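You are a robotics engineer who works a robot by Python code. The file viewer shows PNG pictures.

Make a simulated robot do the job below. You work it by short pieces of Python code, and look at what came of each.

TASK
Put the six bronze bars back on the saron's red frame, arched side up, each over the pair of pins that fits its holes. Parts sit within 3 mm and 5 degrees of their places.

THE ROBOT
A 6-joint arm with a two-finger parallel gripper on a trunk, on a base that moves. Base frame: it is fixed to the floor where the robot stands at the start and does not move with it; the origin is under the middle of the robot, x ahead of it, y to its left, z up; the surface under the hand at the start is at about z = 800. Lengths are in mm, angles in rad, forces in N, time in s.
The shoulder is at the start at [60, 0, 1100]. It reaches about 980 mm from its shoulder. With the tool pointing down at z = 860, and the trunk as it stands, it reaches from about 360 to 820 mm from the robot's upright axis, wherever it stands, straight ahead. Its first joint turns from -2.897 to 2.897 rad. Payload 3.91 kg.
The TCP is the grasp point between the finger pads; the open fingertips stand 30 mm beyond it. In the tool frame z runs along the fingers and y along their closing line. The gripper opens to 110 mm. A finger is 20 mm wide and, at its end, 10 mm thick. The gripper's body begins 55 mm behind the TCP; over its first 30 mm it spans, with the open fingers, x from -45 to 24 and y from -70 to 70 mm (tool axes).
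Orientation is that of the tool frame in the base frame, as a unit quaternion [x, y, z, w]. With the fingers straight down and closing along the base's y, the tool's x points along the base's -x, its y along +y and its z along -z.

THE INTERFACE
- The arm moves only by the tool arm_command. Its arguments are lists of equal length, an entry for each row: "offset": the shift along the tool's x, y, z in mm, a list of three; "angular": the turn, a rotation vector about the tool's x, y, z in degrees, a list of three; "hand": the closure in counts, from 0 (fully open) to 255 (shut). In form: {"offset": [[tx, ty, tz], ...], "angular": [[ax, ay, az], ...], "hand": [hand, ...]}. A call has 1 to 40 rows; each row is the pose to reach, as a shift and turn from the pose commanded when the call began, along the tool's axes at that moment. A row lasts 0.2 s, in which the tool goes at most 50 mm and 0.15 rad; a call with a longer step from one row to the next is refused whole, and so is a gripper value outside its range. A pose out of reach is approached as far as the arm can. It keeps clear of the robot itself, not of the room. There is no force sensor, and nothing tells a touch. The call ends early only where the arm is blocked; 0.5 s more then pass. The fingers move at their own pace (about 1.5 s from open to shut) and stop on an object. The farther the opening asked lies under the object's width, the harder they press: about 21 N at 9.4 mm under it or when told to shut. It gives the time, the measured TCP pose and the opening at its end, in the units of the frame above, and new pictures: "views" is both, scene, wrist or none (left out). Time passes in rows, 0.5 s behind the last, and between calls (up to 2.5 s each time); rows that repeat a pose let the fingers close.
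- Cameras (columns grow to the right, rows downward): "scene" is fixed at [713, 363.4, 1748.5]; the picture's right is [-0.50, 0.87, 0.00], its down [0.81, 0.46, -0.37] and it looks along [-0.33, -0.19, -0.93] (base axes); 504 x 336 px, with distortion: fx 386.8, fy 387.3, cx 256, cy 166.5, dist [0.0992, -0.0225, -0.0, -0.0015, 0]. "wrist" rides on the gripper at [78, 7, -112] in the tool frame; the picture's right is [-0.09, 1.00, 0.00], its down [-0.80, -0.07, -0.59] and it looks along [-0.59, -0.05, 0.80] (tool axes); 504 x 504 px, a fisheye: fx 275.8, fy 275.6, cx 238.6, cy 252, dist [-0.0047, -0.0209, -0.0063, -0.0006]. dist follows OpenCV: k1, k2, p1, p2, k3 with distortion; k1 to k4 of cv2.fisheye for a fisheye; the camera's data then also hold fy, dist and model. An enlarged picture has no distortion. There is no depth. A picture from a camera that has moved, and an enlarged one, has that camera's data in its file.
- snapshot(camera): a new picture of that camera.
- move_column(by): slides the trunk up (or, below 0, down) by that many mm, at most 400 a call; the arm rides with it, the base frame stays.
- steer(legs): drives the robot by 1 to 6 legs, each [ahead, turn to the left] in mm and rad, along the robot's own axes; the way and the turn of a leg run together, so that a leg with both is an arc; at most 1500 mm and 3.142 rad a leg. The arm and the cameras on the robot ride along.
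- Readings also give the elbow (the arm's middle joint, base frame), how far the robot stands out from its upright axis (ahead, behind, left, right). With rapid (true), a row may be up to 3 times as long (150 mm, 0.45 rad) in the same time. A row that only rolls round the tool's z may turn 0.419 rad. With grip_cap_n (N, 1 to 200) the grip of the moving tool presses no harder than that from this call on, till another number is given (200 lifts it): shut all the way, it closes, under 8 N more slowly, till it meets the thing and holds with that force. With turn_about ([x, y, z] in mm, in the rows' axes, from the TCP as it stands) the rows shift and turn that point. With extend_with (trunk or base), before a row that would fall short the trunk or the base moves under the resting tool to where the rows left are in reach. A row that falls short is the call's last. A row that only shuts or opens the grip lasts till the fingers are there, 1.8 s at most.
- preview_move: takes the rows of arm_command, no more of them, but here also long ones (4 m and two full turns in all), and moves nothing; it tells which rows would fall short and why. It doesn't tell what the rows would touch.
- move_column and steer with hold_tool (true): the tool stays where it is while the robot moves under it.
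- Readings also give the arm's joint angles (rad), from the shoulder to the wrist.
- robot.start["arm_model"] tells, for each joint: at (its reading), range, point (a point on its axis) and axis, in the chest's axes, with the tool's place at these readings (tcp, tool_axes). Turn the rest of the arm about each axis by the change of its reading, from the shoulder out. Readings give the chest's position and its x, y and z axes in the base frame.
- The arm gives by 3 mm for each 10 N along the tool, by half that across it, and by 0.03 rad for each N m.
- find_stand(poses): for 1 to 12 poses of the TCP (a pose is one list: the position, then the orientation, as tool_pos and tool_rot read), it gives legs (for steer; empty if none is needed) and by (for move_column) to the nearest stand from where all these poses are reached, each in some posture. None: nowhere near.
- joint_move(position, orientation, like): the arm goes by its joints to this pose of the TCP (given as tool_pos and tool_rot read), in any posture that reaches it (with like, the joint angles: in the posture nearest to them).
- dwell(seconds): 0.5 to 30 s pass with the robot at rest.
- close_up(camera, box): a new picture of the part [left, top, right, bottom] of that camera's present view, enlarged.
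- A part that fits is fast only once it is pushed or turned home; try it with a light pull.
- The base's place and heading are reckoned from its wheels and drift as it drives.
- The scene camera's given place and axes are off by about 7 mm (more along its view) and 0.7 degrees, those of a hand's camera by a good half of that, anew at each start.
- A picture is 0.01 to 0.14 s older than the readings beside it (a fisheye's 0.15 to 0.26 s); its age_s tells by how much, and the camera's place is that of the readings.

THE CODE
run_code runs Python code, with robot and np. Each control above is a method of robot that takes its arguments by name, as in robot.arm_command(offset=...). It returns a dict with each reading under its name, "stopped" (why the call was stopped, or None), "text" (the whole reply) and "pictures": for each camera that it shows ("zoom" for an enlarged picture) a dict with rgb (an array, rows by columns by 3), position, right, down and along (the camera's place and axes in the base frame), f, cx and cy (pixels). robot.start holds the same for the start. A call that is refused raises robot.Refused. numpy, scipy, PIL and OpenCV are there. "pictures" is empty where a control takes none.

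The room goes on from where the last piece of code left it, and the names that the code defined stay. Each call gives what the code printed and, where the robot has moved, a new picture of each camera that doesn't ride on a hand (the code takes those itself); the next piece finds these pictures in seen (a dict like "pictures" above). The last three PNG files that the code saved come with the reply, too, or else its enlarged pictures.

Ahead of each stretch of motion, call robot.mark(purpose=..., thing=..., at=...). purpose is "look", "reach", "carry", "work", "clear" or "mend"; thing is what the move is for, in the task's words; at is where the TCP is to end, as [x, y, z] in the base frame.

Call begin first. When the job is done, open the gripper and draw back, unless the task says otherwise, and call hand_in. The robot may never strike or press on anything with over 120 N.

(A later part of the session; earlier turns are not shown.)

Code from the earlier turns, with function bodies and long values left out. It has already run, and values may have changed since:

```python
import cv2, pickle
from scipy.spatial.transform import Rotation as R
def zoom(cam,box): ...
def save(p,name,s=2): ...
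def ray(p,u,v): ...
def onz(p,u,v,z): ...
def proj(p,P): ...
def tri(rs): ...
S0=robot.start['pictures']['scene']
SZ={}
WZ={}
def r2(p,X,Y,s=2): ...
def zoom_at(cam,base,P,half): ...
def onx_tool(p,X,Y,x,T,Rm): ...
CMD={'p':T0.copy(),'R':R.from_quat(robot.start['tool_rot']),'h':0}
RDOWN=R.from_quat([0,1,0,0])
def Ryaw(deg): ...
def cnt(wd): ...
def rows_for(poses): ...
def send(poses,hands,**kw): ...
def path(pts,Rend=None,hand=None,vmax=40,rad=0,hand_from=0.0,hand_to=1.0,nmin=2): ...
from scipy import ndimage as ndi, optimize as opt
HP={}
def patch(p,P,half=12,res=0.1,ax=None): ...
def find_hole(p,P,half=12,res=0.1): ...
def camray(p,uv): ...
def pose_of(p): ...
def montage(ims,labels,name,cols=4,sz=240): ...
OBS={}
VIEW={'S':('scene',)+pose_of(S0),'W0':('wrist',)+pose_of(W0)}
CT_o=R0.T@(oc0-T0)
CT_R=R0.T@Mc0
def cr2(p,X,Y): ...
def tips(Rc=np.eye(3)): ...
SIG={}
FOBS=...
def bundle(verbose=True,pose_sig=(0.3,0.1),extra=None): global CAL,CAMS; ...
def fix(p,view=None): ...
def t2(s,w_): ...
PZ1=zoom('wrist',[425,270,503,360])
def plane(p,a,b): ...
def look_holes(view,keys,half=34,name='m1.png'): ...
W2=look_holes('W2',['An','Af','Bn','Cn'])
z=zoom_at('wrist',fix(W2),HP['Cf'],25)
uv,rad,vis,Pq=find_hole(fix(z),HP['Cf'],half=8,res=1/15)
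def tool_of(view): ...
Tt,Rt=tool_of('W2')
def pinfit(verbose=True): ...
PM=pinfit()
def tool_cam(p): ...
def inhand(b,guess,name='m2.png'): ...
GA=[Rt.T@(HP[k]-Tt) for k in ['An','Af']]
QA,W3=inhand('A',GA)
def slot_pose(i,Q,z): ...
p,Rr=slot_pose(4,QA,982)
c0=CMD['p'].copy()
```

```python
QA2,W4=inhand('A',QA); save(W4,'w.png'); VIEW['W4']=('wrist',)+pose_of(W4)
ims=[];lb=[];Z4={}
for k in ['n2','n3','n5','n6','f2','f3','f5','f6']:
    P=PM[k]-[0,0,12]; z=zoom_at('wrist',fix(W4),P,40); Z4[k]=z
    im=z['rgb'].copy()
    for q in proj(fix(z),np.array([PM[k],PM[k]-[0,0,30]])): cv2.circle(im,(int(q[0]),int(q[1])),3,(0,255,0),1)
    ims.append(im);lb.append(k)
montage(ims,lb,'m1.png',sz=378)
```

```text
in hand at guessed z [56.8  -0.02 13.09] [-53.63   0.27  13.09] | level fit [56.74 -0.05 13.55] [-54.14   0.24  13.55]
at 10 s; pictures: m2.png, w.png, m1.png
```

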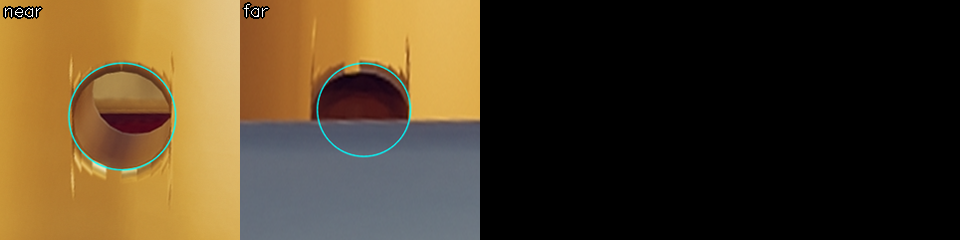

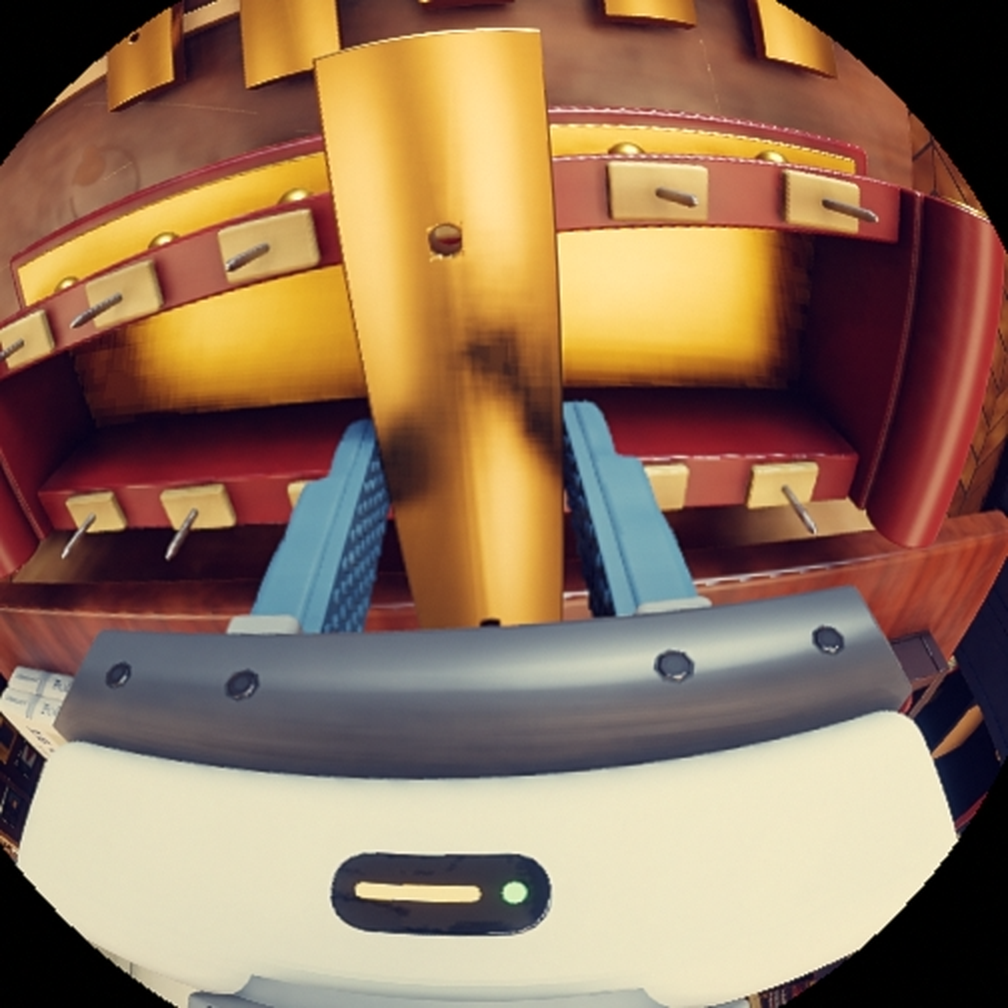

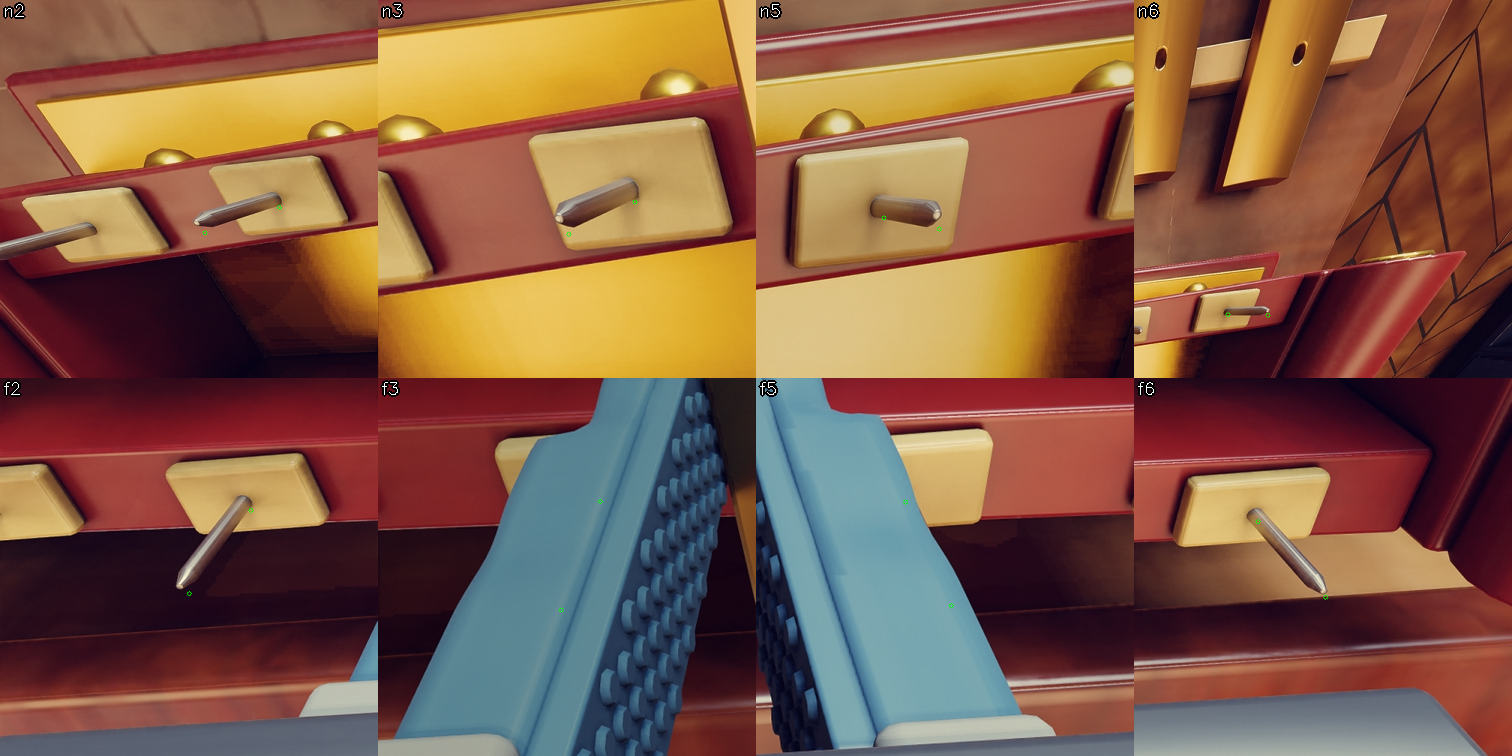

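```python
PATCH={}
def lookpatch(pf,P,half=6,n=300):
    d=np.array(P)-pf['position']; d/=np.linalg.norm(d)
    ey=-(np.array([0,0,1.])-d*d[2]); ey/=np.linalg.norm(ey); ex=np.cross(ey,d)
    im,Q=patch(pf,P,half,2*half/n*(1-1e-9),(ex,ey))
    return im[:n,:n],(np.array(P),ex,ey,half,n)
def pin_sheet(view,items,name='m1.png',half=6,n=300,cols=4,zh=14):
    """items: name -> (point, picture or None)"""
    ims=[];lb=[]
    for k,(P,z) in items.items():
        if z is None: z=zoom_at('wrist',fix(WNOW),P,zh) if view!='S' else zoom_at('scene',fix(S0),P,zh)
        zf=fix(z); im,geo=lookpatch(zf,P,half,n); PATCH[view,k]=(z,zf,geo,len(ims),cols)
        im=im.copy()
        for t in range(0,n,50):
            im[t,:6]=255;im[t,-6:]=255;im[:6,t]=255;im[-6:,t]=255
        cv2.drawMarker(im,(n//2,n//2),(0,255,0),cv2.MARKER_CROSS,9,1)
        ims.append(im);lb.append(view+' '+k)
    montage(ims,lb,name,cols=cols,sz=n)
def pick(view,k,X,Y,sig=0.15):
    """X,Y in sheet pixels"""
    z,zf,(P,ex,ey,half,n),i,cols=PATCH[view,k]
    x=X-(i%cols)*n;y=Y-(i//cols)*n; assert 0<=x<n and 0<=y<n,(k,x,y)
    Q=P+ex*(x-n/2)*2*half/n+ey*(y-n/2)*2*half/n
    OBS[view,k]=camray(z,proj(zf,Q)[0]); SIG[view,k]=sig
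    if k not in HP: HP[k]=P.copy()
WNOW=W4
sh=np.array([-2.2,-0.8,0])
it={k+'t':(PM[k]+sh,None) for k in ['n2','n3','n5','n6','f1','f2','f6']}
it['n1t']=(PM['n1']+sh,Z4['n2'])
it.update({k+'b':(PM[k]+sh-[0,0,30],None) for k in ['n2','n3','n5','n6','f1','f2','f6']})
it['n1b']=(PM['n1']+sh-[0,0,30],Z4['n2'])
pin_sheet('W4',it)
```

```text
at 10 s; pictures: m1.png
```

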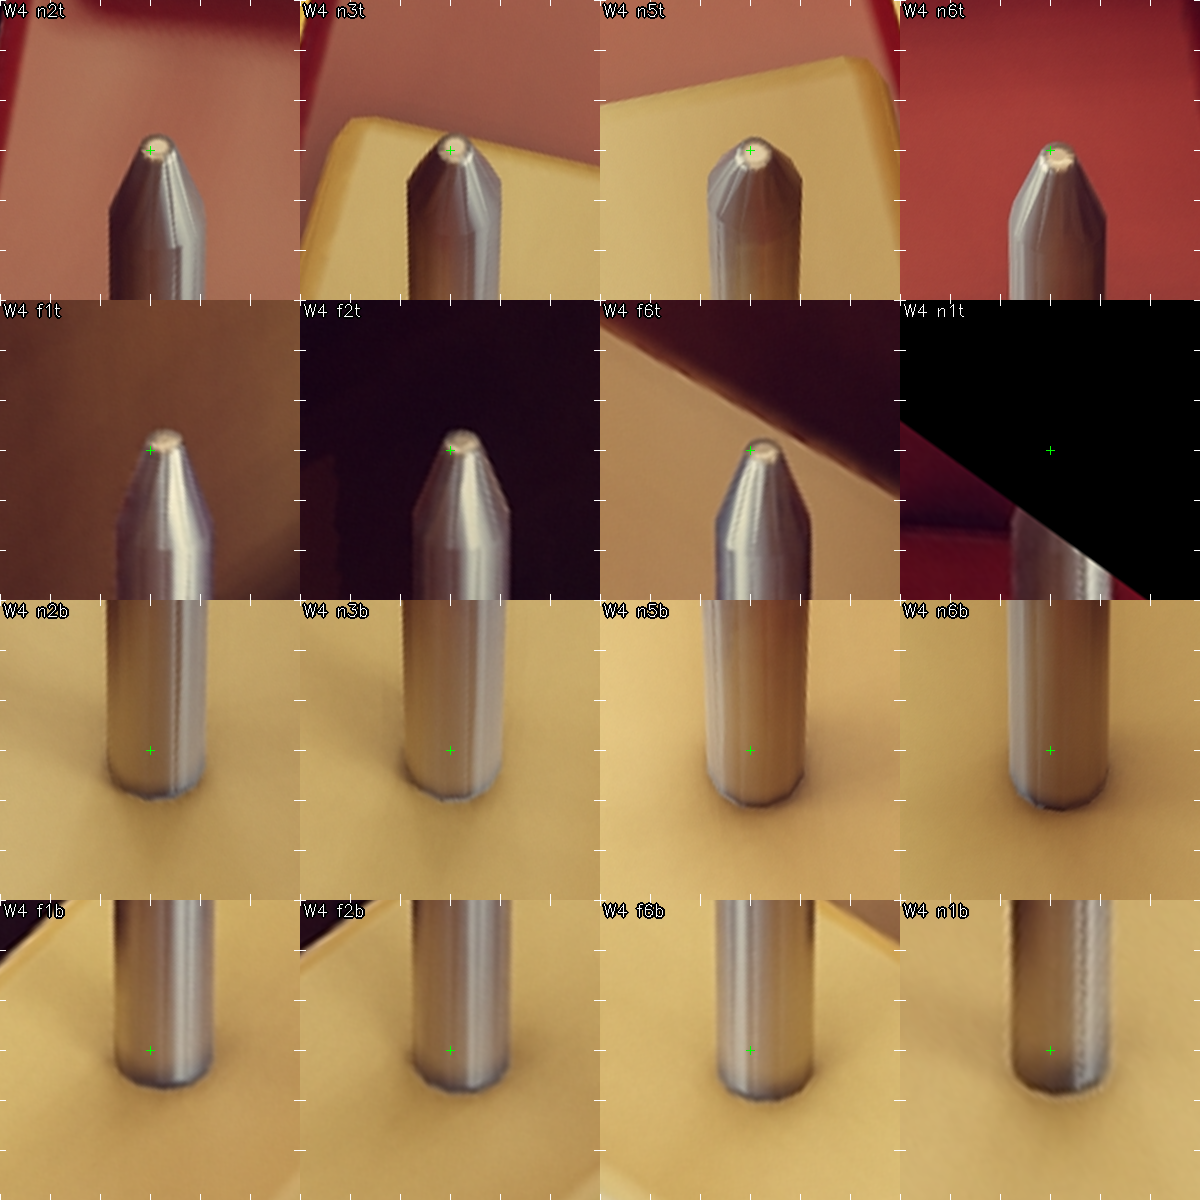

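```python
for k,(X,Y) in dict(n2t=(157,148),n3t=(454,148),n5t=(754,154),n6t=(1058,158),f1t=(165,440),f2t=(461,441),f6t=(763,451)).items(): pick('W4',k,X,Y,0.08)
def pick_base(view,k,X,Y,sig):
    z,zf,(P,ex,ey,half,n),i,cols=PATCH[view,k]; d=P-zf['position']; c=abs(d[2])/np.linalg.norm(d)
    pick(view,k,X,Y-2.0*c*n/(2*half),sig)
for k,(X,Y) in dict(n2b=(157,800),n3b=(453,801),n5b=(755,807),n6b=(1058,810),f1b=(164,1089),f2b=(461,1093),f6b=(765,1101),n1b=(1061,1095)).items(): pick_base('W4',k,X,Y,0.12)
it={'n1t':'d','n2t':'d','n3t':'d','n4t':'f','n5t':'f','n6t':'f','f1t':'d','f2t':'d','f3t':'e','f4t':'e'}
pin_sheet('S',{k:(PM[k[:2]],SZ[v]) for k,v in it.items()},'m1.png')
pin_sheet('W0',{k+'t':(PM[k],WZ['c']) for k in ['n1','n2','n4','n5','n6','f1','f2','f6']},'m2.png')
pin_sheet('W1',{k+e:(PM[k]-[0,0,30*(e=='b')],PZ1) for e in 'tb' for k in ['n5','n6','f6']},'m3.png',cols=3)
```

```text
at 10 s; pictures: m1.png, m2.png, m3.png
```

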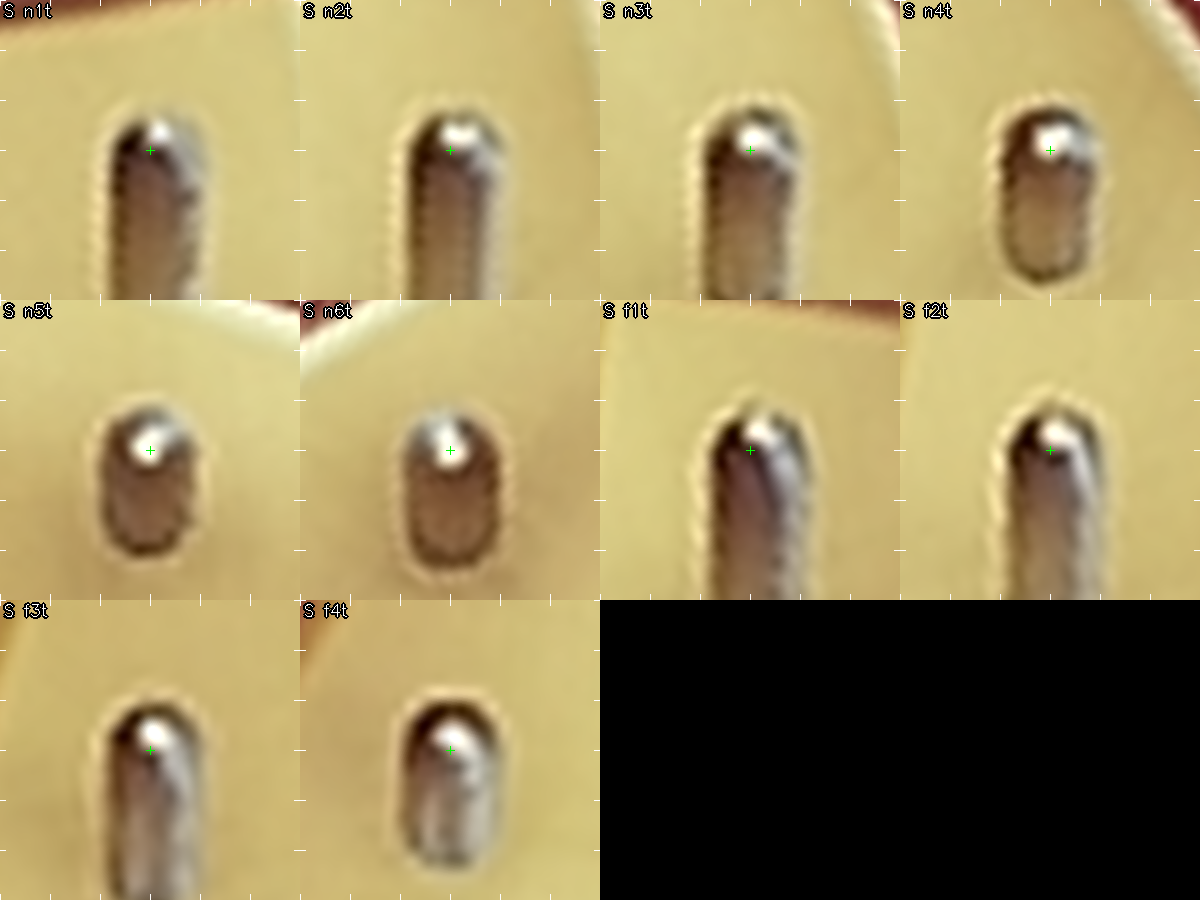

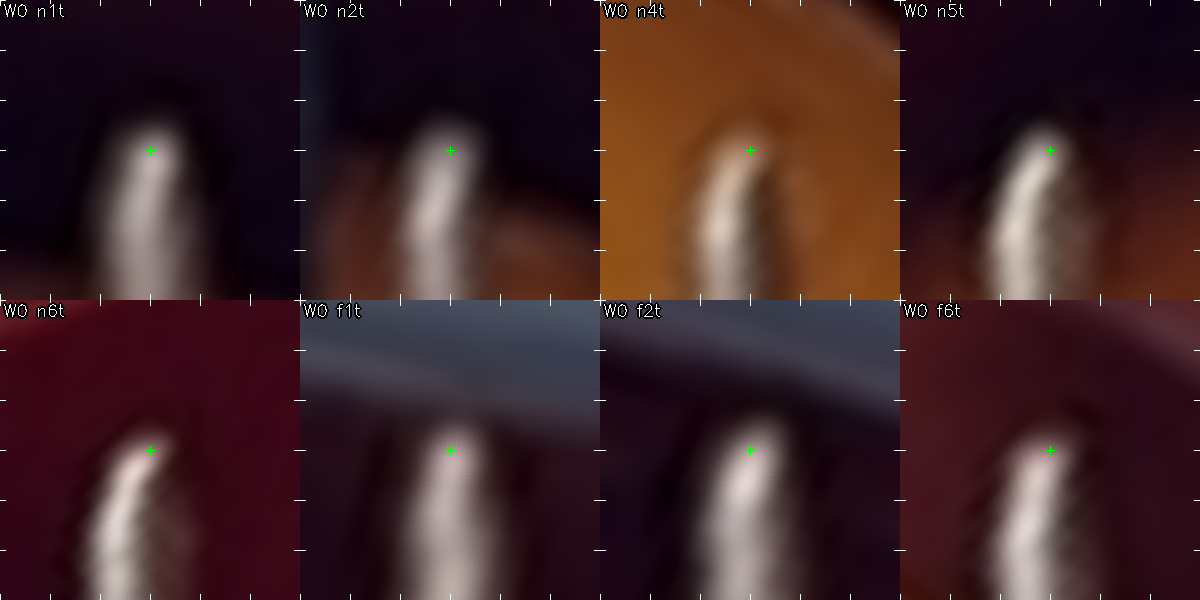

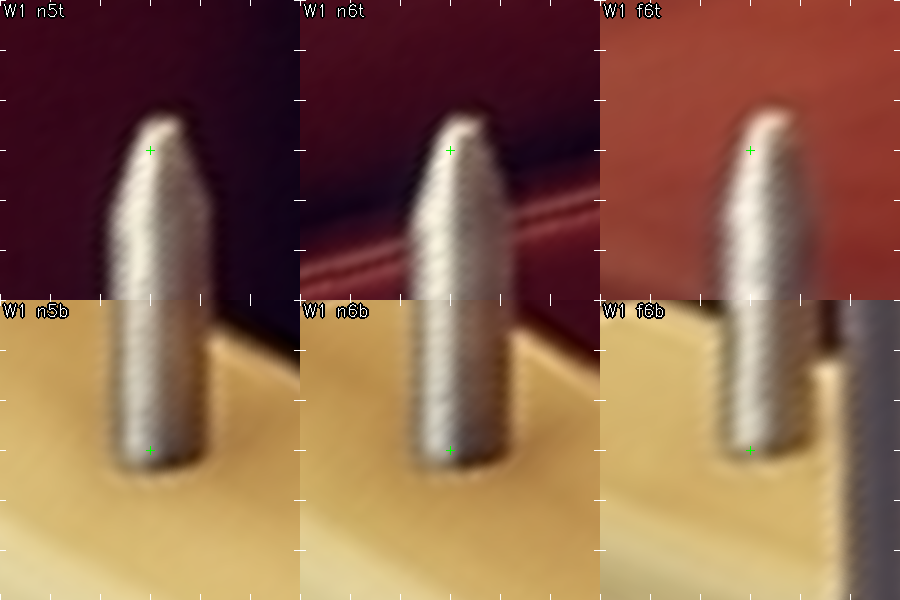

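```python
for k,(X,Y) in dict(n1t=(157,132),n2t=(456,135),n3t=(752,139),n4t=(1049,141),n5t=(149,446),n6t=(451,448),f1t=(759,431),f2t=(1055,433),f3t=(153,735),f4t=(451,738)).items(): pick('S',k,X,Y,0.15)
for k,(X,Y) in dict(n1t=(151,143),n2t=(449,139),n4t=(746,141),n5t=(1046,144),n6t=(146,446),f1t=(452,442),f2t=(756,438),f6t=(1046,448)).items(): pick('W0',k,X,Y,0.3)
for k,(X,Y) in dict(n5t=(162,125),n6t=(464,124),f6t=(770,117)).items(): pick('W1',k,X,Y,0.15)
for k,(X,Y) in dict(n5b=(162,471),n6b=(463,469),f6b=(769,461)).items(): pick_base('W1',k,X,Y,0.2)
for q in list(OBS):
    if q[0] in('S','W0') and q[1][0] in 'nf' and q[1][2]=='b': SIG[q]=0.7
SLOT=dict(D=1,B=2,E=3,A=4,F=5,C=6)
def pinpos(m,k):
    i=int(k[1])-1; ex=np.array([np.cos(m[2]),np.sin(m[2])]); ey=np.array([-ex[1],ex[0]])
    xy=m[:2]+ey*m[3]*i+ex*(m[4]+m[5]*i)/2*(1 if k[0]=='f' else -1)
    return np.r_[xy,m[6]-(m[7] if k[2:]=='b' else 0)]
PMOD=np.array([736.02,88.93,np.radians(4.66),64.16,94.12,5.51,933.85,30.])
def bundle(verbose=True,pose_sig=(0.5,0.1)):
    global CAL,CAMS,PMOD,PM
    names=sorted({k for v,k in OBS if k[0].isupper()}); wv=[v for v in VIEW if VIEW[v][0]=='wrist' and any(vv==v for vv,_ in OBS)]
    ix={k:i for i,k in enumerate(names)}; n0=22; n1=n0+6*len(wv)
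    x0=np.r_[np.zeros(n1),np.concatenate([HP[k] for k in names])]; x0[12]=9.5; x0[14:22]=PMOD; x0[:12]=CAL
    keys=list(OBS); pins=sorted({k for v,k in keys if k[0] in 'nf'}); allk=names+pins
    def cams(x):
        C={}
        for v,(t,o,M) in VIEW.items():
            if t=='scene': C[v]=(o+x[0:3],M@R.from_rotvec(np.radians(x[3:6])).as_matrix())
            elif v in wv:
                j=n0+6*wv.index(v); dR=R.from_rotvec(np.radians(x[j+3:j+6])).as_matrix()
                Rt=M@CT_R.T
                C[v]=(o-Rt@CT_o+x[j:j+3]+dR@Rt@(CT_o+x[6:9]),dR@M@R.from_rotvec(np.radians(x[9:12])).as_matrix())
        return C
    D=np.array([OBS[q] for q in keys]); pi=np.array([allk.index(k) for v,k in keys])
    sg=np.array([SIG.get(q,0.15 if q[1][0].isupper() else 0.5) for q in keys])
    def res(x,raw=False):
        C=cams(x); P=np.vstack([x[n1:].reshape(-1,3),[pinpos(x[14:22],k) for k in pins]])
        O=np.array([C[v][0] for v,k in keys]); Dw=np.einsum('nij,nj->ni',np.array([C[v][1] for v,k in keys]),D)
        e=np.cross(P[pi]-O,Dw)
        Rc=CT_R@R.from_rotvec(np.radians(x[9:12])).as_matrix()
        fe=np.array([np.cross(np.array([nf*x[12],sd*(wd/2+x[13]),30])-CT_o-x[6:9],Rc@d) for sd,nf,wd,d,s in FOBS])
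        if raw: return e,fe
        pr=np.r_[x[0:3]/10,x[3:6]/.6,x[6:9]/10,x[9:12]/.4,(x[12]-9.5)/1,x[13]/1,(x[n0:n1].reshape(-1,6)/np.repeat(pose_sig,3)).ravel()]
        ex=[(np.linalg.norm(P[ix[b+'f']]-P[ix[b+'n']])-x[18]-x[19]*(i-1))/0.15 for b,i in SLOT.items()]+[(P[ix[b+'f']][2]-P[ix[b+'n']][2])/0.2 for b in SLOT]
        return np.r_[(e/sg[:,None]).ravel(),(fe/np.array([q[4] for q in FOBS])[:,None]).ravel(),pr,ex]
    f=opt.least_squares(res,x0,x_scale='jac'); x=f.x
    P=x[n1:].reshape(-1,3)
    for k in names: HP[k]=P[ix[k]].copy()
    PMOD=x[14:22].copy(); PM={s+str(i):pinpos(PMOD,s+str(i)) for s in 'nf' for i in range(1,7)}
    e,fe=res(x,True); e=np.linalg.norm(e,axis=1)
    if verbose:
        print('scene',x[:6],'wrist',x[6:12],'finger',x[12:14],'cost',round(f.cost,1),'\npins',PMOD,np.degrees(PMOD[2]))
        for v in wv[-verbose*8:]: print(v,x[n0+6*wv.index(v):n0+6+6*wv.index(v)])
        print('worst',[(keys[i],float(round(e[i],2))) for i in np.argsort(-e/sg)[:8]],'rms',np.sqrt((e**2).mean()))
    CAL=x[:12].copy(); CAMS=cams(x)
bundle()
for b in 'ABCDEF': print(b,(HP[b+'f']+HP[b+'n'])/2,np.linalg.norm(HP[b+'f']-HP[b+'n']),np.degrees(np.arctan2(*(HP[b+'f']-HP[b+'n'])[[1,0]])))
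QA2,_=inhand('A',QA2)
Tt,Rt=tool_of('W4'); print('tool',Tt,'cmd',CMD['p'],'rot err',(R.from_matrix(Rt)*CMD['R'].inv()).as_rotvec(degrees=True))
for q,k in zip(QA2,['n4','f4']): print(k,'hole',Tt+Rt@q,'pin',PM[k],'diff',PM[k]-Tt-Rt@q)
```

```text
scene [ 7.15  4.23  2.98 -0.5   0.04 -0.24] wrist [-4.64  0.13 13.69  0.49 -0.25  0.12] finger [9.7  0.76] cost 29.3 
pins [734.1   88.85   0.08  63.95  93.82   5.51 935.    30.83] 4.716496044216062
W0 [ 0.31 -0.32 -0.7   0.03  0.01 -0.05]
W1 [-0.43  0.1  -0.39 -0.1  -0.03  0.02]
W2 [-0.44 -0.09  0.66  0.03  0.03  0.  ]
W4 [0.54 0.3  0.43 0.01 0.02 0.07]
worst [(('W1', 'Ef'), 0.22), (('W0', 'n1b'), 1.02), (('W0', 'n2b'), 1.0), (('W0', 'f2b'), 0.99), (('W0', 'f1b'), 0.89), (('W0', 'Dn'), 0.18), (('W0', 'n4b'), 0.81), (('W0', 'Ef'), 0.16)] rms 0.2718199806377354
A [499.91  26.46 825.26] 110.37567682190823 4.740314479566329
B [493.17 108.13 826.71] 99.36074480359413 4.702380884143617
C [486.44 189.78 823.52] 121.39487247504815 4.7238652235210985
D [479.65 271.51 827.39] 93.87387949700965 4.740699400197604
E [472.91 353.06 825.86] 104.94319568961 4.658954447927613
F [466.15 434.83 823.88] 115.90334565960622 4.61029399942674
in hand at guessed z [56.84 -0.27 13.55] [-54.12   0.35  13.55] | level fit [56.92 -0.23 12.96] [-53.45   0.39  12.96]
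tool [721.09 280.01 980.49] cmd [721.5  280.95 982.  ] rot err [ 0.08 -0.03 -0.01]
n4 hole [664.37 275.28 967.5 ] pin [663.33 275.51 935.  ] diff [ -1.04   0.23 -32.5 ]
f4 hole [774.35 284.66 967.56] pin [773.31 284.58 935.  ] diff [ -1.03  -0.08 -32.56]
at 10 s; pictures: m2.png
```

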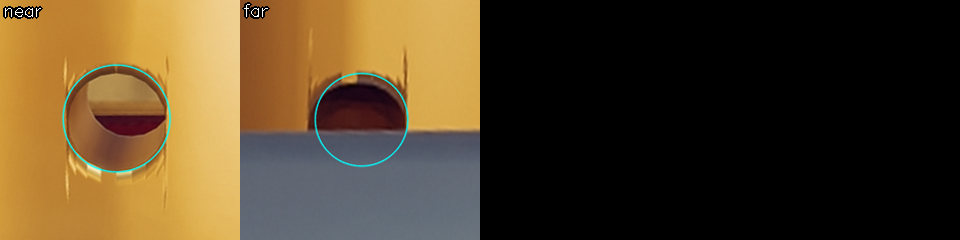

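```python
p=CMD['p']+[-1.0,0.05,0]
robot.mark(purpose='carry',thing='bronze bar for the fourth pair of pins',at=[p[0],p[1],934])
r=send(*path([[p[0],p[1],974],[p[0],p[1],934]],None,255,vmax=9,rad=4))
```

```text
t 12.0 stopped None pos [721.4, 282.3, 936.3] err [0.9 1.3 2.3] rot err deg [0.0, -0.11, 0.02] width 45.1
at 12 s; pictures: scene
```

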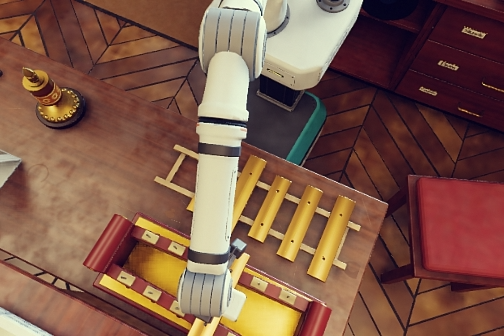

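```python
W5=robot.snapshot(camera='wrist')['pictures']['wrist']; save(W5,'w.png')
def seat_pics(Q,Wn):
    ims=[zoom_at('wrist',tool_cam(Wn),q,40)['rgb'] for q in Q]; montage(ims,['near','far'],'m2.png',cols=2,sz=504)
seat_pics(QA2,W5)
```

```text
at 12 s; pictures: w.png, m2.png
```

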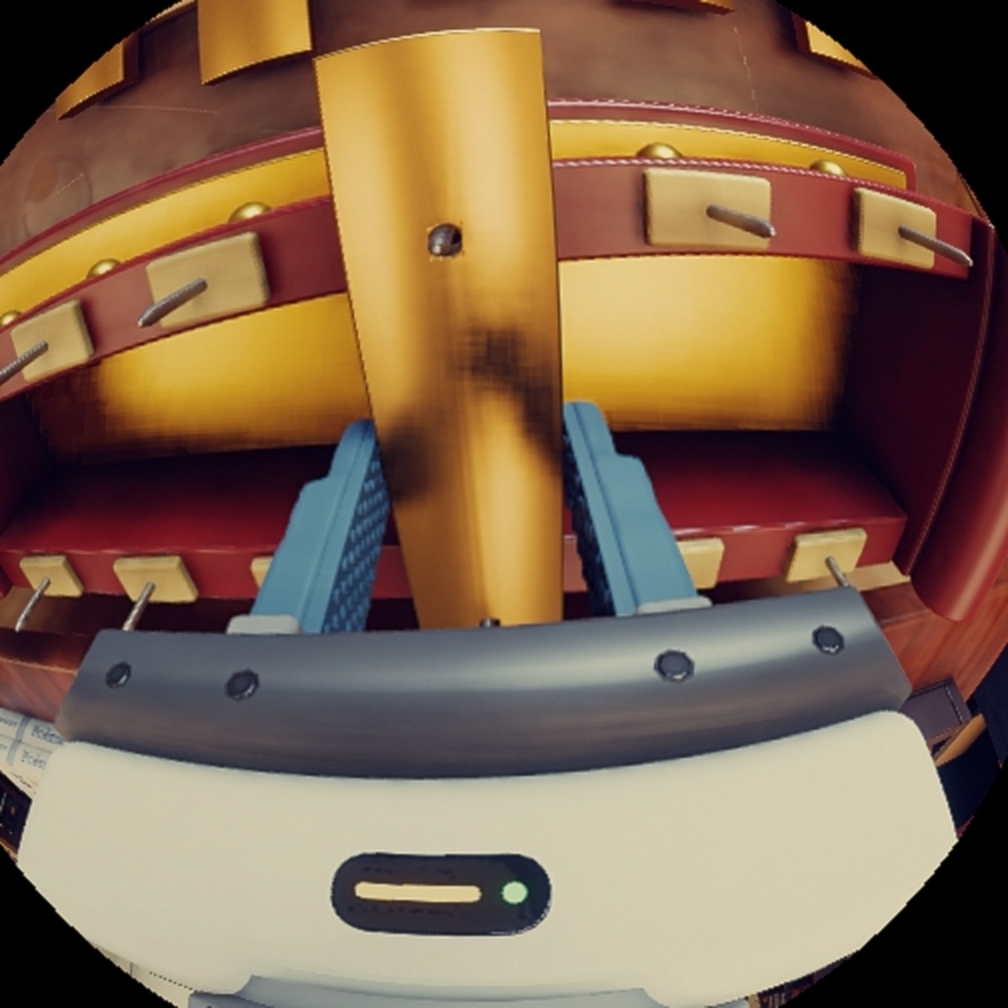

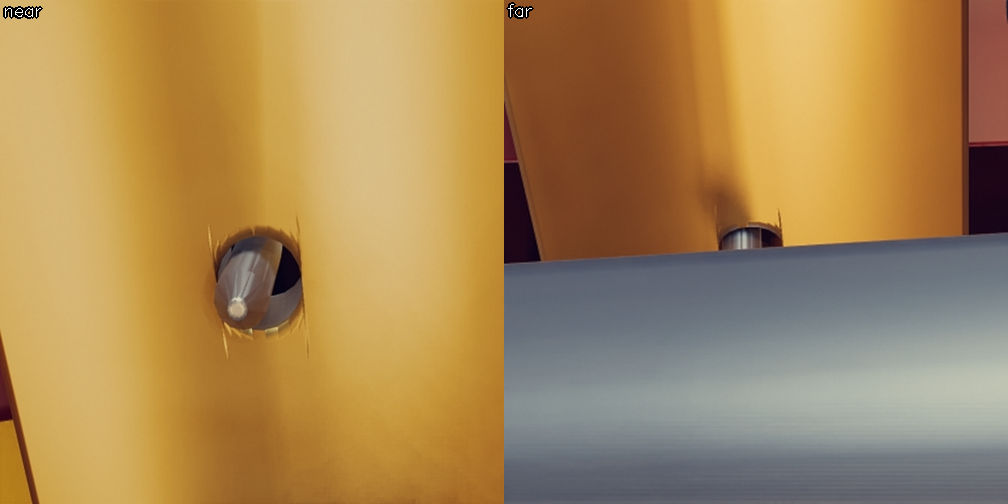

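```python
WNOW=W5; VIEW['W5']=('wrist',)+pose_of(W5)
pin_sheet('W5',{k+'t':(PM[k],None) for k in ['n3','n4','n5','n6','f1']},cols=5)
```

```text
at 12 s; pictures: m1.png
```

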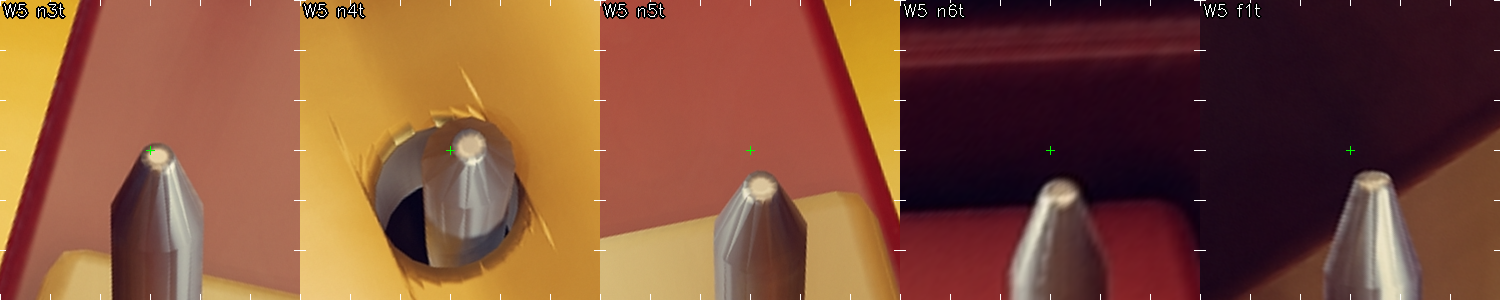

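```python
for k,(X,Y) in dict(n3t=(157,156),n4t=(469,146),n5t=(762,187),n6t=(1061,189),f1t=(1372,179)).items(): pick('W5',k,X,Y,0.08)
bundle()
Tt,Rt=tool_of('W5'); print('tool',Tt,'cmd',CMD['p'],'rot err',(R.from_matrix(Rt)*CMD['R'].inv()).as_rotvec(degrees=True))
for q,k in zip(QA2,['n4','f4']): print(k,'hole',Tt+Rt@q,'pin',PM[k],'diff',PM[k]-Tt-Rt@q)
# thickness: slat top against bar top, from the W2 picture and the scene
print('slat',t2(('a',250,127),('a',21,541)),t2(('a',230,160),('a',29,586)),t2(('c',736,280),('b',663,617)),t2(('c',649,509),('b',568,804)), 'A top',HP['An'][2])
```

```text
scene [ 7.82  4.26  2.21 -0.46  0.05 -0.18] wrist [-4.7   0.24 13.67  0.51 -0.3   0.12] finger [9.7  0.76] cost 34.9 
pins [734.03  88.5    0.08  63.93  93.79   5.51 934.6   30.82] 4.656423560986732
W0 [ 0.32 -0.33 -0.97  0.03  0.01 -0.07]
W1 [-0.48  0.05 -0.57 -0.09 -0.04 -0.01]
W2 [-0.52 -0.24  0.54  0.03  0.02 -0.01]
W4 [ 0.68 -0.11 -0.    0.04  0.    0.04]
W5 [-0.02  0.61  0.99 -0.03  0.03  0.1 ]
worst [(('W0', 'n2b'), 1.03), (('W1', 'Ef'), 0.22), (('W0', 'f2b'), 1.0), (('W0', 'n1b'), 0.98), (('W0', 'f1b'), 0.9), (('W0', 'n2t'), 0.35), (('W0', 'Dn'), 0.18), (('W0', 'n4b'), 0.81)] rms 0.2651906970062002
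tool [720.22 280.68 934.52] cmd [720.5 281.  934. ] rot err [ 0.1  -0.07 -0.04]
n4 hole [663.51 275.98 921.49] pin [663.48 275.18 934.6 ] diff [-0.03 -0.8  13.12]
f4 hole [773.49 285.31 921.63] pin [773.44 284.13 934.6 ] diff [-0.06 -1.18 12.97]
slat (array([447.81, -32.48, 810.07]), 0.2) (array([461.15, -31.7 , 809.49]), 0.2) (array([405.8 , 484.78, 808.59]), 0.2) (array([505.41, 492.9 , 807.92]), 0.2) A top 825.2089830428345
at 12 s; pictures: none, as the robot has not moved
```

```python
NAME={1:'first',2:'second',3:'third',4:'fourth',5:'fifth',6:'sixth'}
def bar_pose(b,along=1.5,z=838.3):
    c=(HP[b+'n']+HP[b+'f'])/2; d=HP[b+'f']-HP[b+'n']; yaw=np.degrees(np.arctan2(d[1],d[0])); d[2]=0; d/=np.linalg.norm(d)
    p=c+along*d+[0.4,0.5,0]; p[2]=z; return p,Ryaw(yaw+0.05)
def release(width,prev):
    robot.mark(purpose='clear',thing=f'bronze bar on the {NAME[SLOT[prev]]} pair of pins',at=CMD['p'].tolist())
    return send([(CMD['p'],CMD['R'])],[cnt(width+8)])
def go_to_bar(b,along):
    g,Rg=bar_pose(b,along); c0=CMD['p'].copy()
    robot.mark(purpose='reach',thing=f'bronze bar for the {NAME[SLOT[b]]} pair of pins',at=g.tolist())
    # straight up out of the pins, over the near rail, down round the bar
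    mid=np.array([g[0],g[1],0.]); 
    poses,hands=path([[c0[0],c0[1],1005],[g[0],g[1],975],g],Rg,cnt(68),vmax=42,rad=[38,85])
    hands=[cnt(68) if (p[2]>975 or p[0]<640) else CMD['h'] for p,_ in poses]
    seen_open=False
    for i in range(len(hands)):
        seen_open|=hands[i]==cnt(68)
        if seen_open: hands[i]=cnt(68)
    return poses,hands
r=release(45.1,'A')
poses,hands=go_to_bar('E',0.5)
print(np.array([np.r_[p,h] for (p,_),h in zip(poses,hands)]))
```

```text
t 13.6 stopped None pos [721.3, 282.0, 936.2] err [0.8 1.  2.2] rot err deg [0.0, 0.0, 0.02] width 53.0
[[720.5  281.   938.74 132.  ]
 [720.5  281.   952.14 132.  ]
 [720.23 281.08 972.95 132.  ]
 [709.07 284.36 996.27  97.  ]
 [679.32 293.1  999.99  97.  ]
 [645.34 303.08 995.85  97.  ]
 [609.   313.75 991.43  97.  ]
 [571.48 324.77 986.86  97.  ]
 [534.23 335.71 980.64  97.  ]
 [501.77 345.25 963.69  97.  ]
 [481.77 351.12 935.2   97.  ]
 [474.73 353.19 904.24  97.  ]
 [474.06 353.39 877.26  97.  ]
 [474.06 353.39 856.44  97.  ]
 [474.06 353.39 843.04  97.  ]
 [474.06 353.39 838.3   97.  ]]
at 14 s; pictures: scene
```

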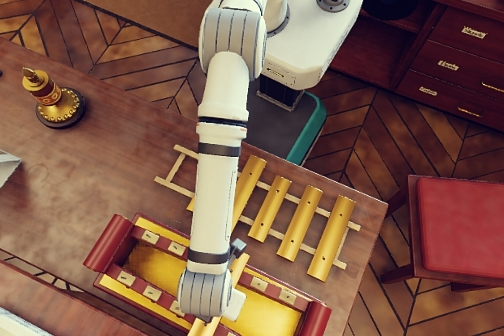

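```python
W6=robot.snapshot(camera='wrist')['pictures']['wrist']
save(np.hstack([W5['rgb'],W6['rgb']]),'w.png',1.5)
seat_pics(QA2,W6)
r=send(poses,hands)
```

```text
t 17.2 stopped None pos [474.5, 352.5, 837.3] err [ 0.4 -0.9 -1. ] rot err deg [0.0, 0.0, -0.06] width 67.8
at 17 s; pictures: scene, w.png, m2.png
```

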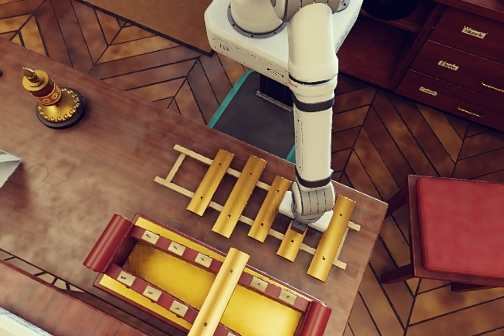

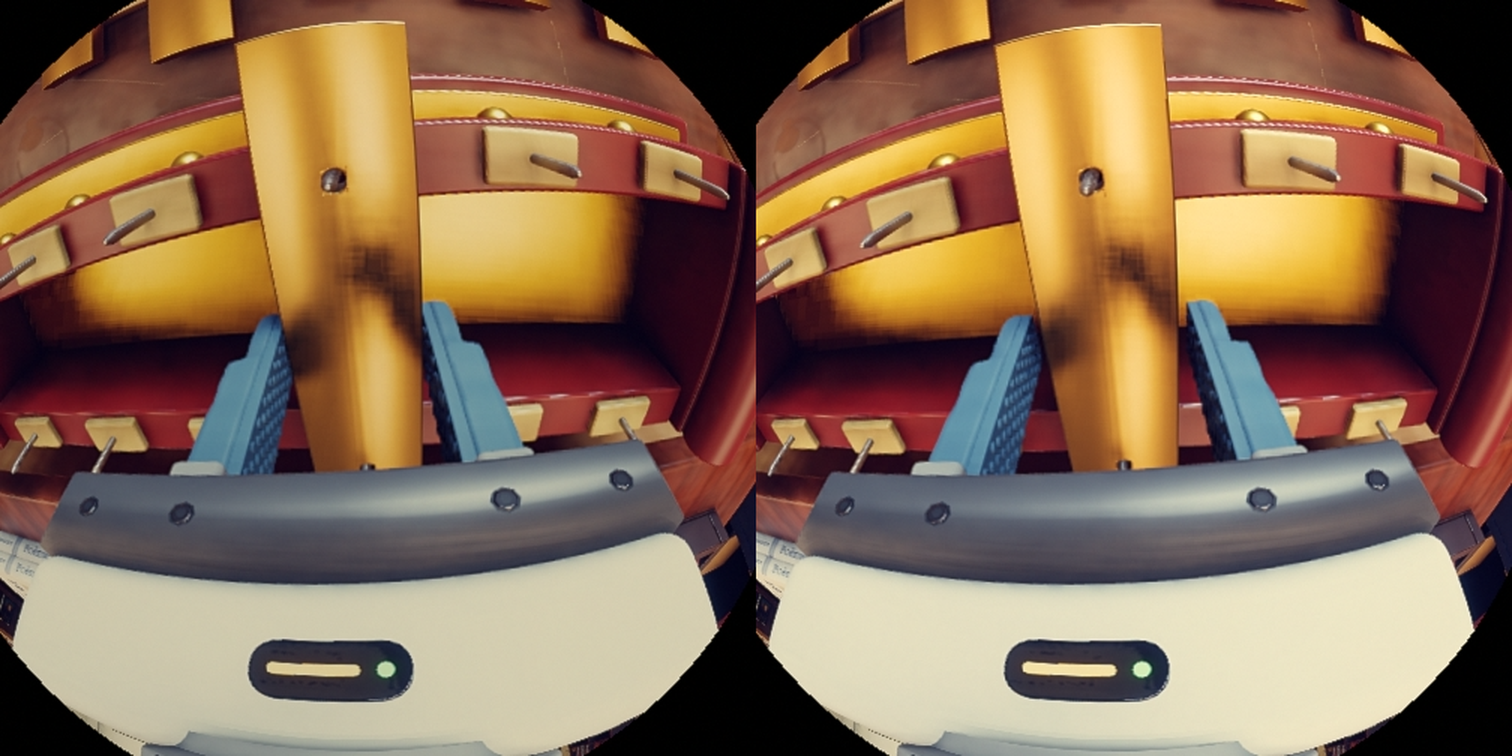

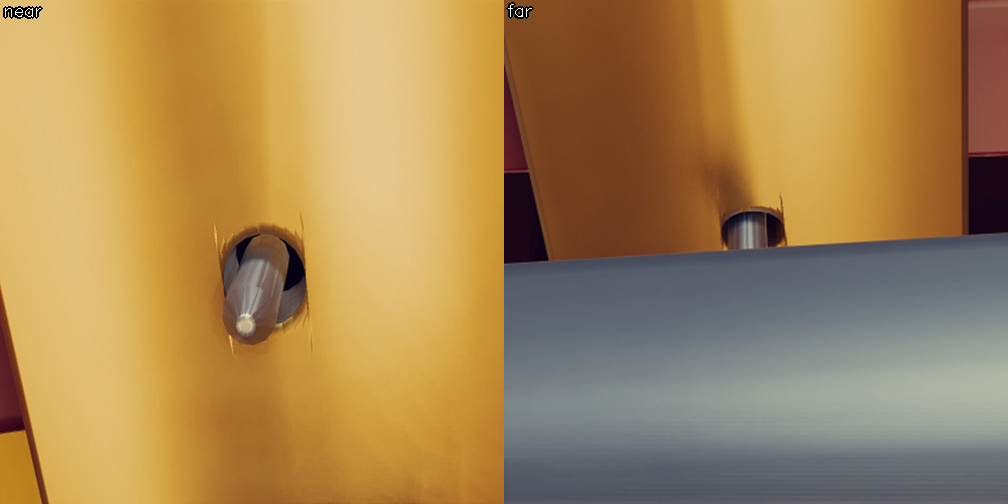

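```python
W7=look_holes('W7',['En','Ef','Dn','Fn']); save(W7,'w.png')
bundle()
Tt,Rt=tool_of('W7'); print('tool',Tt,'cmd',CMD['p'],'rot err',(R.from_matrix(Rt)*CMD['R'].inv()).as_rotvec(degrees=True))
G=[Rt.T@(HP[k]-Tt) for k in ['En','Ef']]; print(G)
```

```text
En [0.34 1.58 0.  ] 3.43
Ef [-0.8   1.84  0.  ] 3.26
Dn [0.43 2.23 0.  ] 3.6
Fn [0.37 1.06 0.  ] 3.46
scene [ 7.74  4.33  3.39 -0.51  0.07 -0.12] wrist [-4.72  0.33 13.72  0.49 -0.34  0.18] finger [9.68 0.75] cost 40.3 
pins [734.38  88.44   0.08  64.03  93.94   5.52 934.29  30.87] 4.5919475845908835
W0 [ 0.18 -0.26 -0.92  0.05  0.02 -0.06]
W1 [-0.65  0.21 -0.66 -0.09 -0.03 -0.  ]
W2 [-0.66 -0.08  0.24  0.01  0.03 -0.01]
W4 [ 1.07  0.15 -0.05  0.04  0.01  0.04]
W5 [ 0.37  0.87  0.88 -0.03  0.03  0.1 ]
W7 [-0.33 -0.9   0.51 -0.   -0.04 -0.06]
worst [(('W1', 'Ef'), 0.26), (('W0', 'n2b'), 1.06), (('W0', 'f2b'), 1.02), (('W0', 'n1b'), 1.01), (('W0', 'f1b'), 0.95), (('W0', 'Dn'), 0.19), (('W0', 'n2t'), 0.36), (('W0', 'n4b'), 0.79)] rms 0.2660554579936123
tool [472.66 352.6  838.16] cmd [474.06 353.39 838.3 ] rot err [ 0.02  0.   -0.16]
[array([51.65,  0.86, 13.24]), array([-53.42,   1.03,  13.2 ])]
at 17 s; pictures: m1.png, w.png
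```

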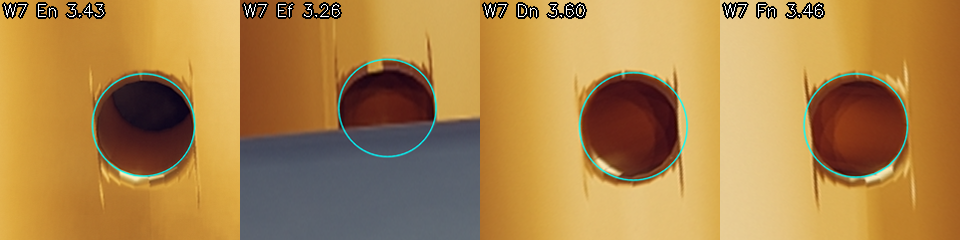

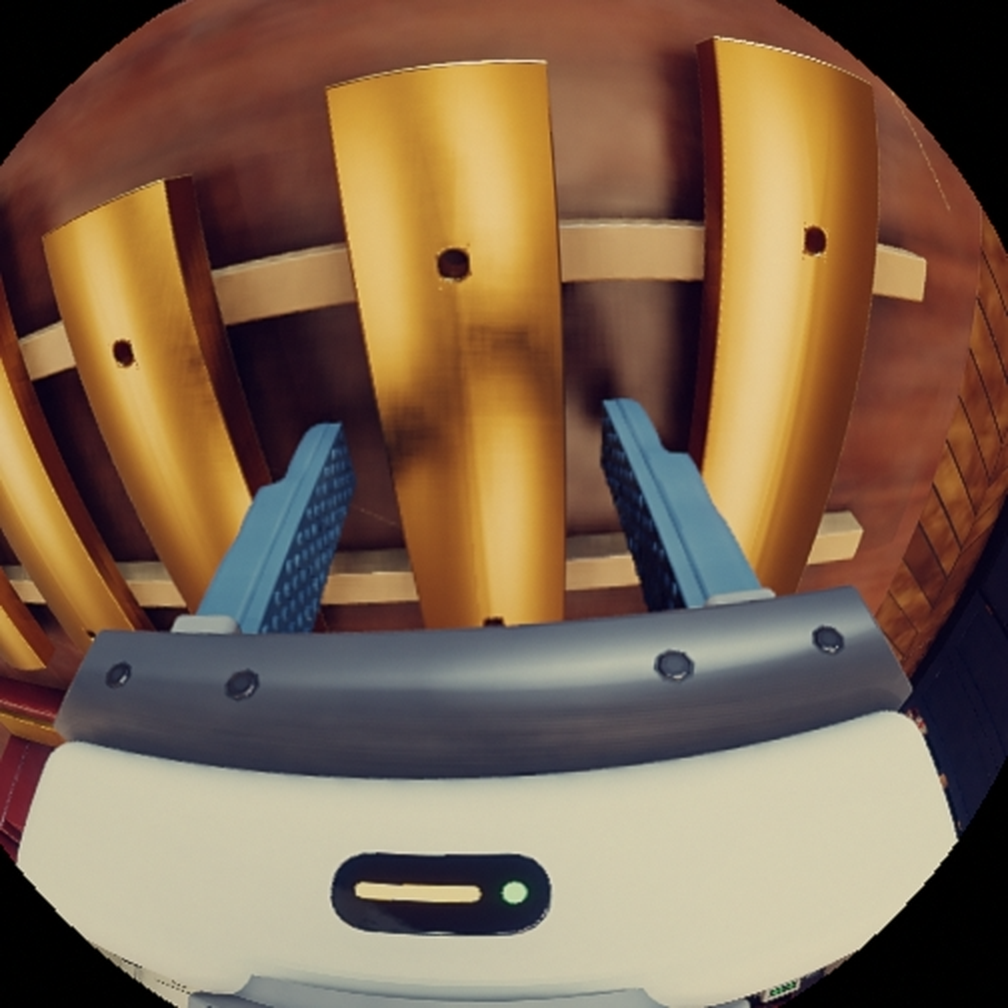

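```python
def grab_and_carry(b,G,zh=980):
    i=SLOT[b]
    robot.mark(purpose='reach',thing=f'bronze bar for the {NAME[i]} pair of pins',at=CMD['p'].tolist())
    r=send([(CMD['p'],CMD['R'])],[255]); wd=r['gripper_width']; zg=CMD['p'][2]
    assert 36<wd<50, wd
    G=[np.array([g[0],0.0,g[2]]) for g in G]
    Q,_=inhand(b,G,'m3.png')
    Q=[np.array([Q[0][0],Q[0][1],G[0][2]]),np.array([Q[0][0]-np.linalg.norm(HP[b+'f']-HP[b+'n']),Q[0][1]+0.2,G[1][2]])]
    p,Rr=slot_pose(i,Q,zh); p+=[0.3,0.3,0]
    robot.mark(purpose='carry',thing=f'bronze bar for the {NAME[i]} pair of pins',at=[p[0],p[1],zg+92.5])
    c0=CMD['p'].copy()
    r=send(*path([[c0[0],c0[1],1000],[p[0],p[1],1000],p],Rr,255,vmax=42,rad=[110,30]))
    return Q,wd,zg
QE,wd,zg=grab_and_carry('E',G)
```

```text
t 18.4 stopped None pos [474.0, 352.4, 837.7] err [-0.1 -1.  -0.6] rot err deg [0.0, 0.0, -0.06] width 44.0
in hand at guessed z [51.74 -0.31 13.24] [-54.     0.48  13.2 ] | level fit [51.88 -0.26 12.47] [-53.19   0.53  12.47]
t 22.5 stopped None pos [723.7, 217.2, 980.5] err [-0.1  0.7  0.5] rot err deg [0.0, 0.0, 0.1] width 44.0
at 22 s; pictures: scene, m3.png
```

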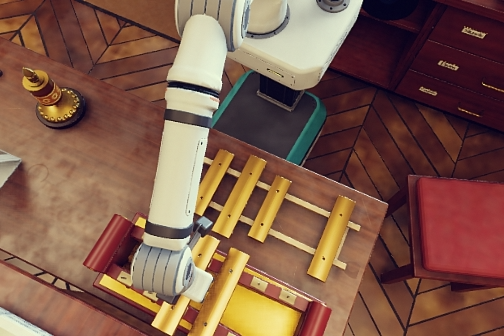

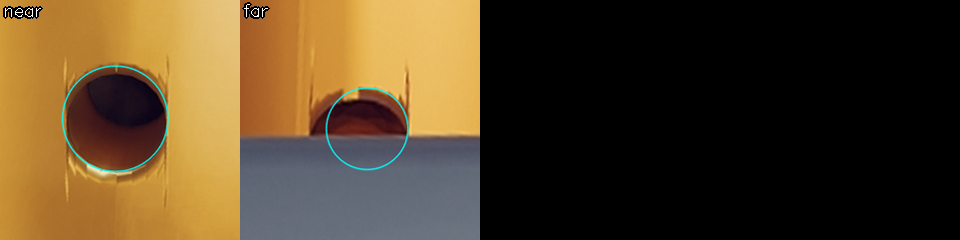

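```python
Q2,W8=inhand('E',QE); save(W8,'w.png'); VIEW['W8']=('wrist',)+pose_of(W8); WNOW=W8
pin_sheet('W8',{k+'t':(PM[k],None) for k in ['n1','n2','n4','n5','f1','f5','f6','f2']})
```

```text
in hand at guessed z [51.63 -0.19 13.24] [-54.11   0.46  13.2 ] | level fit [51.78 -0.13 12.47] [-53.29   0.51  12.47]
at 22 s; pictures: m2.png, w.png, m1.png
```

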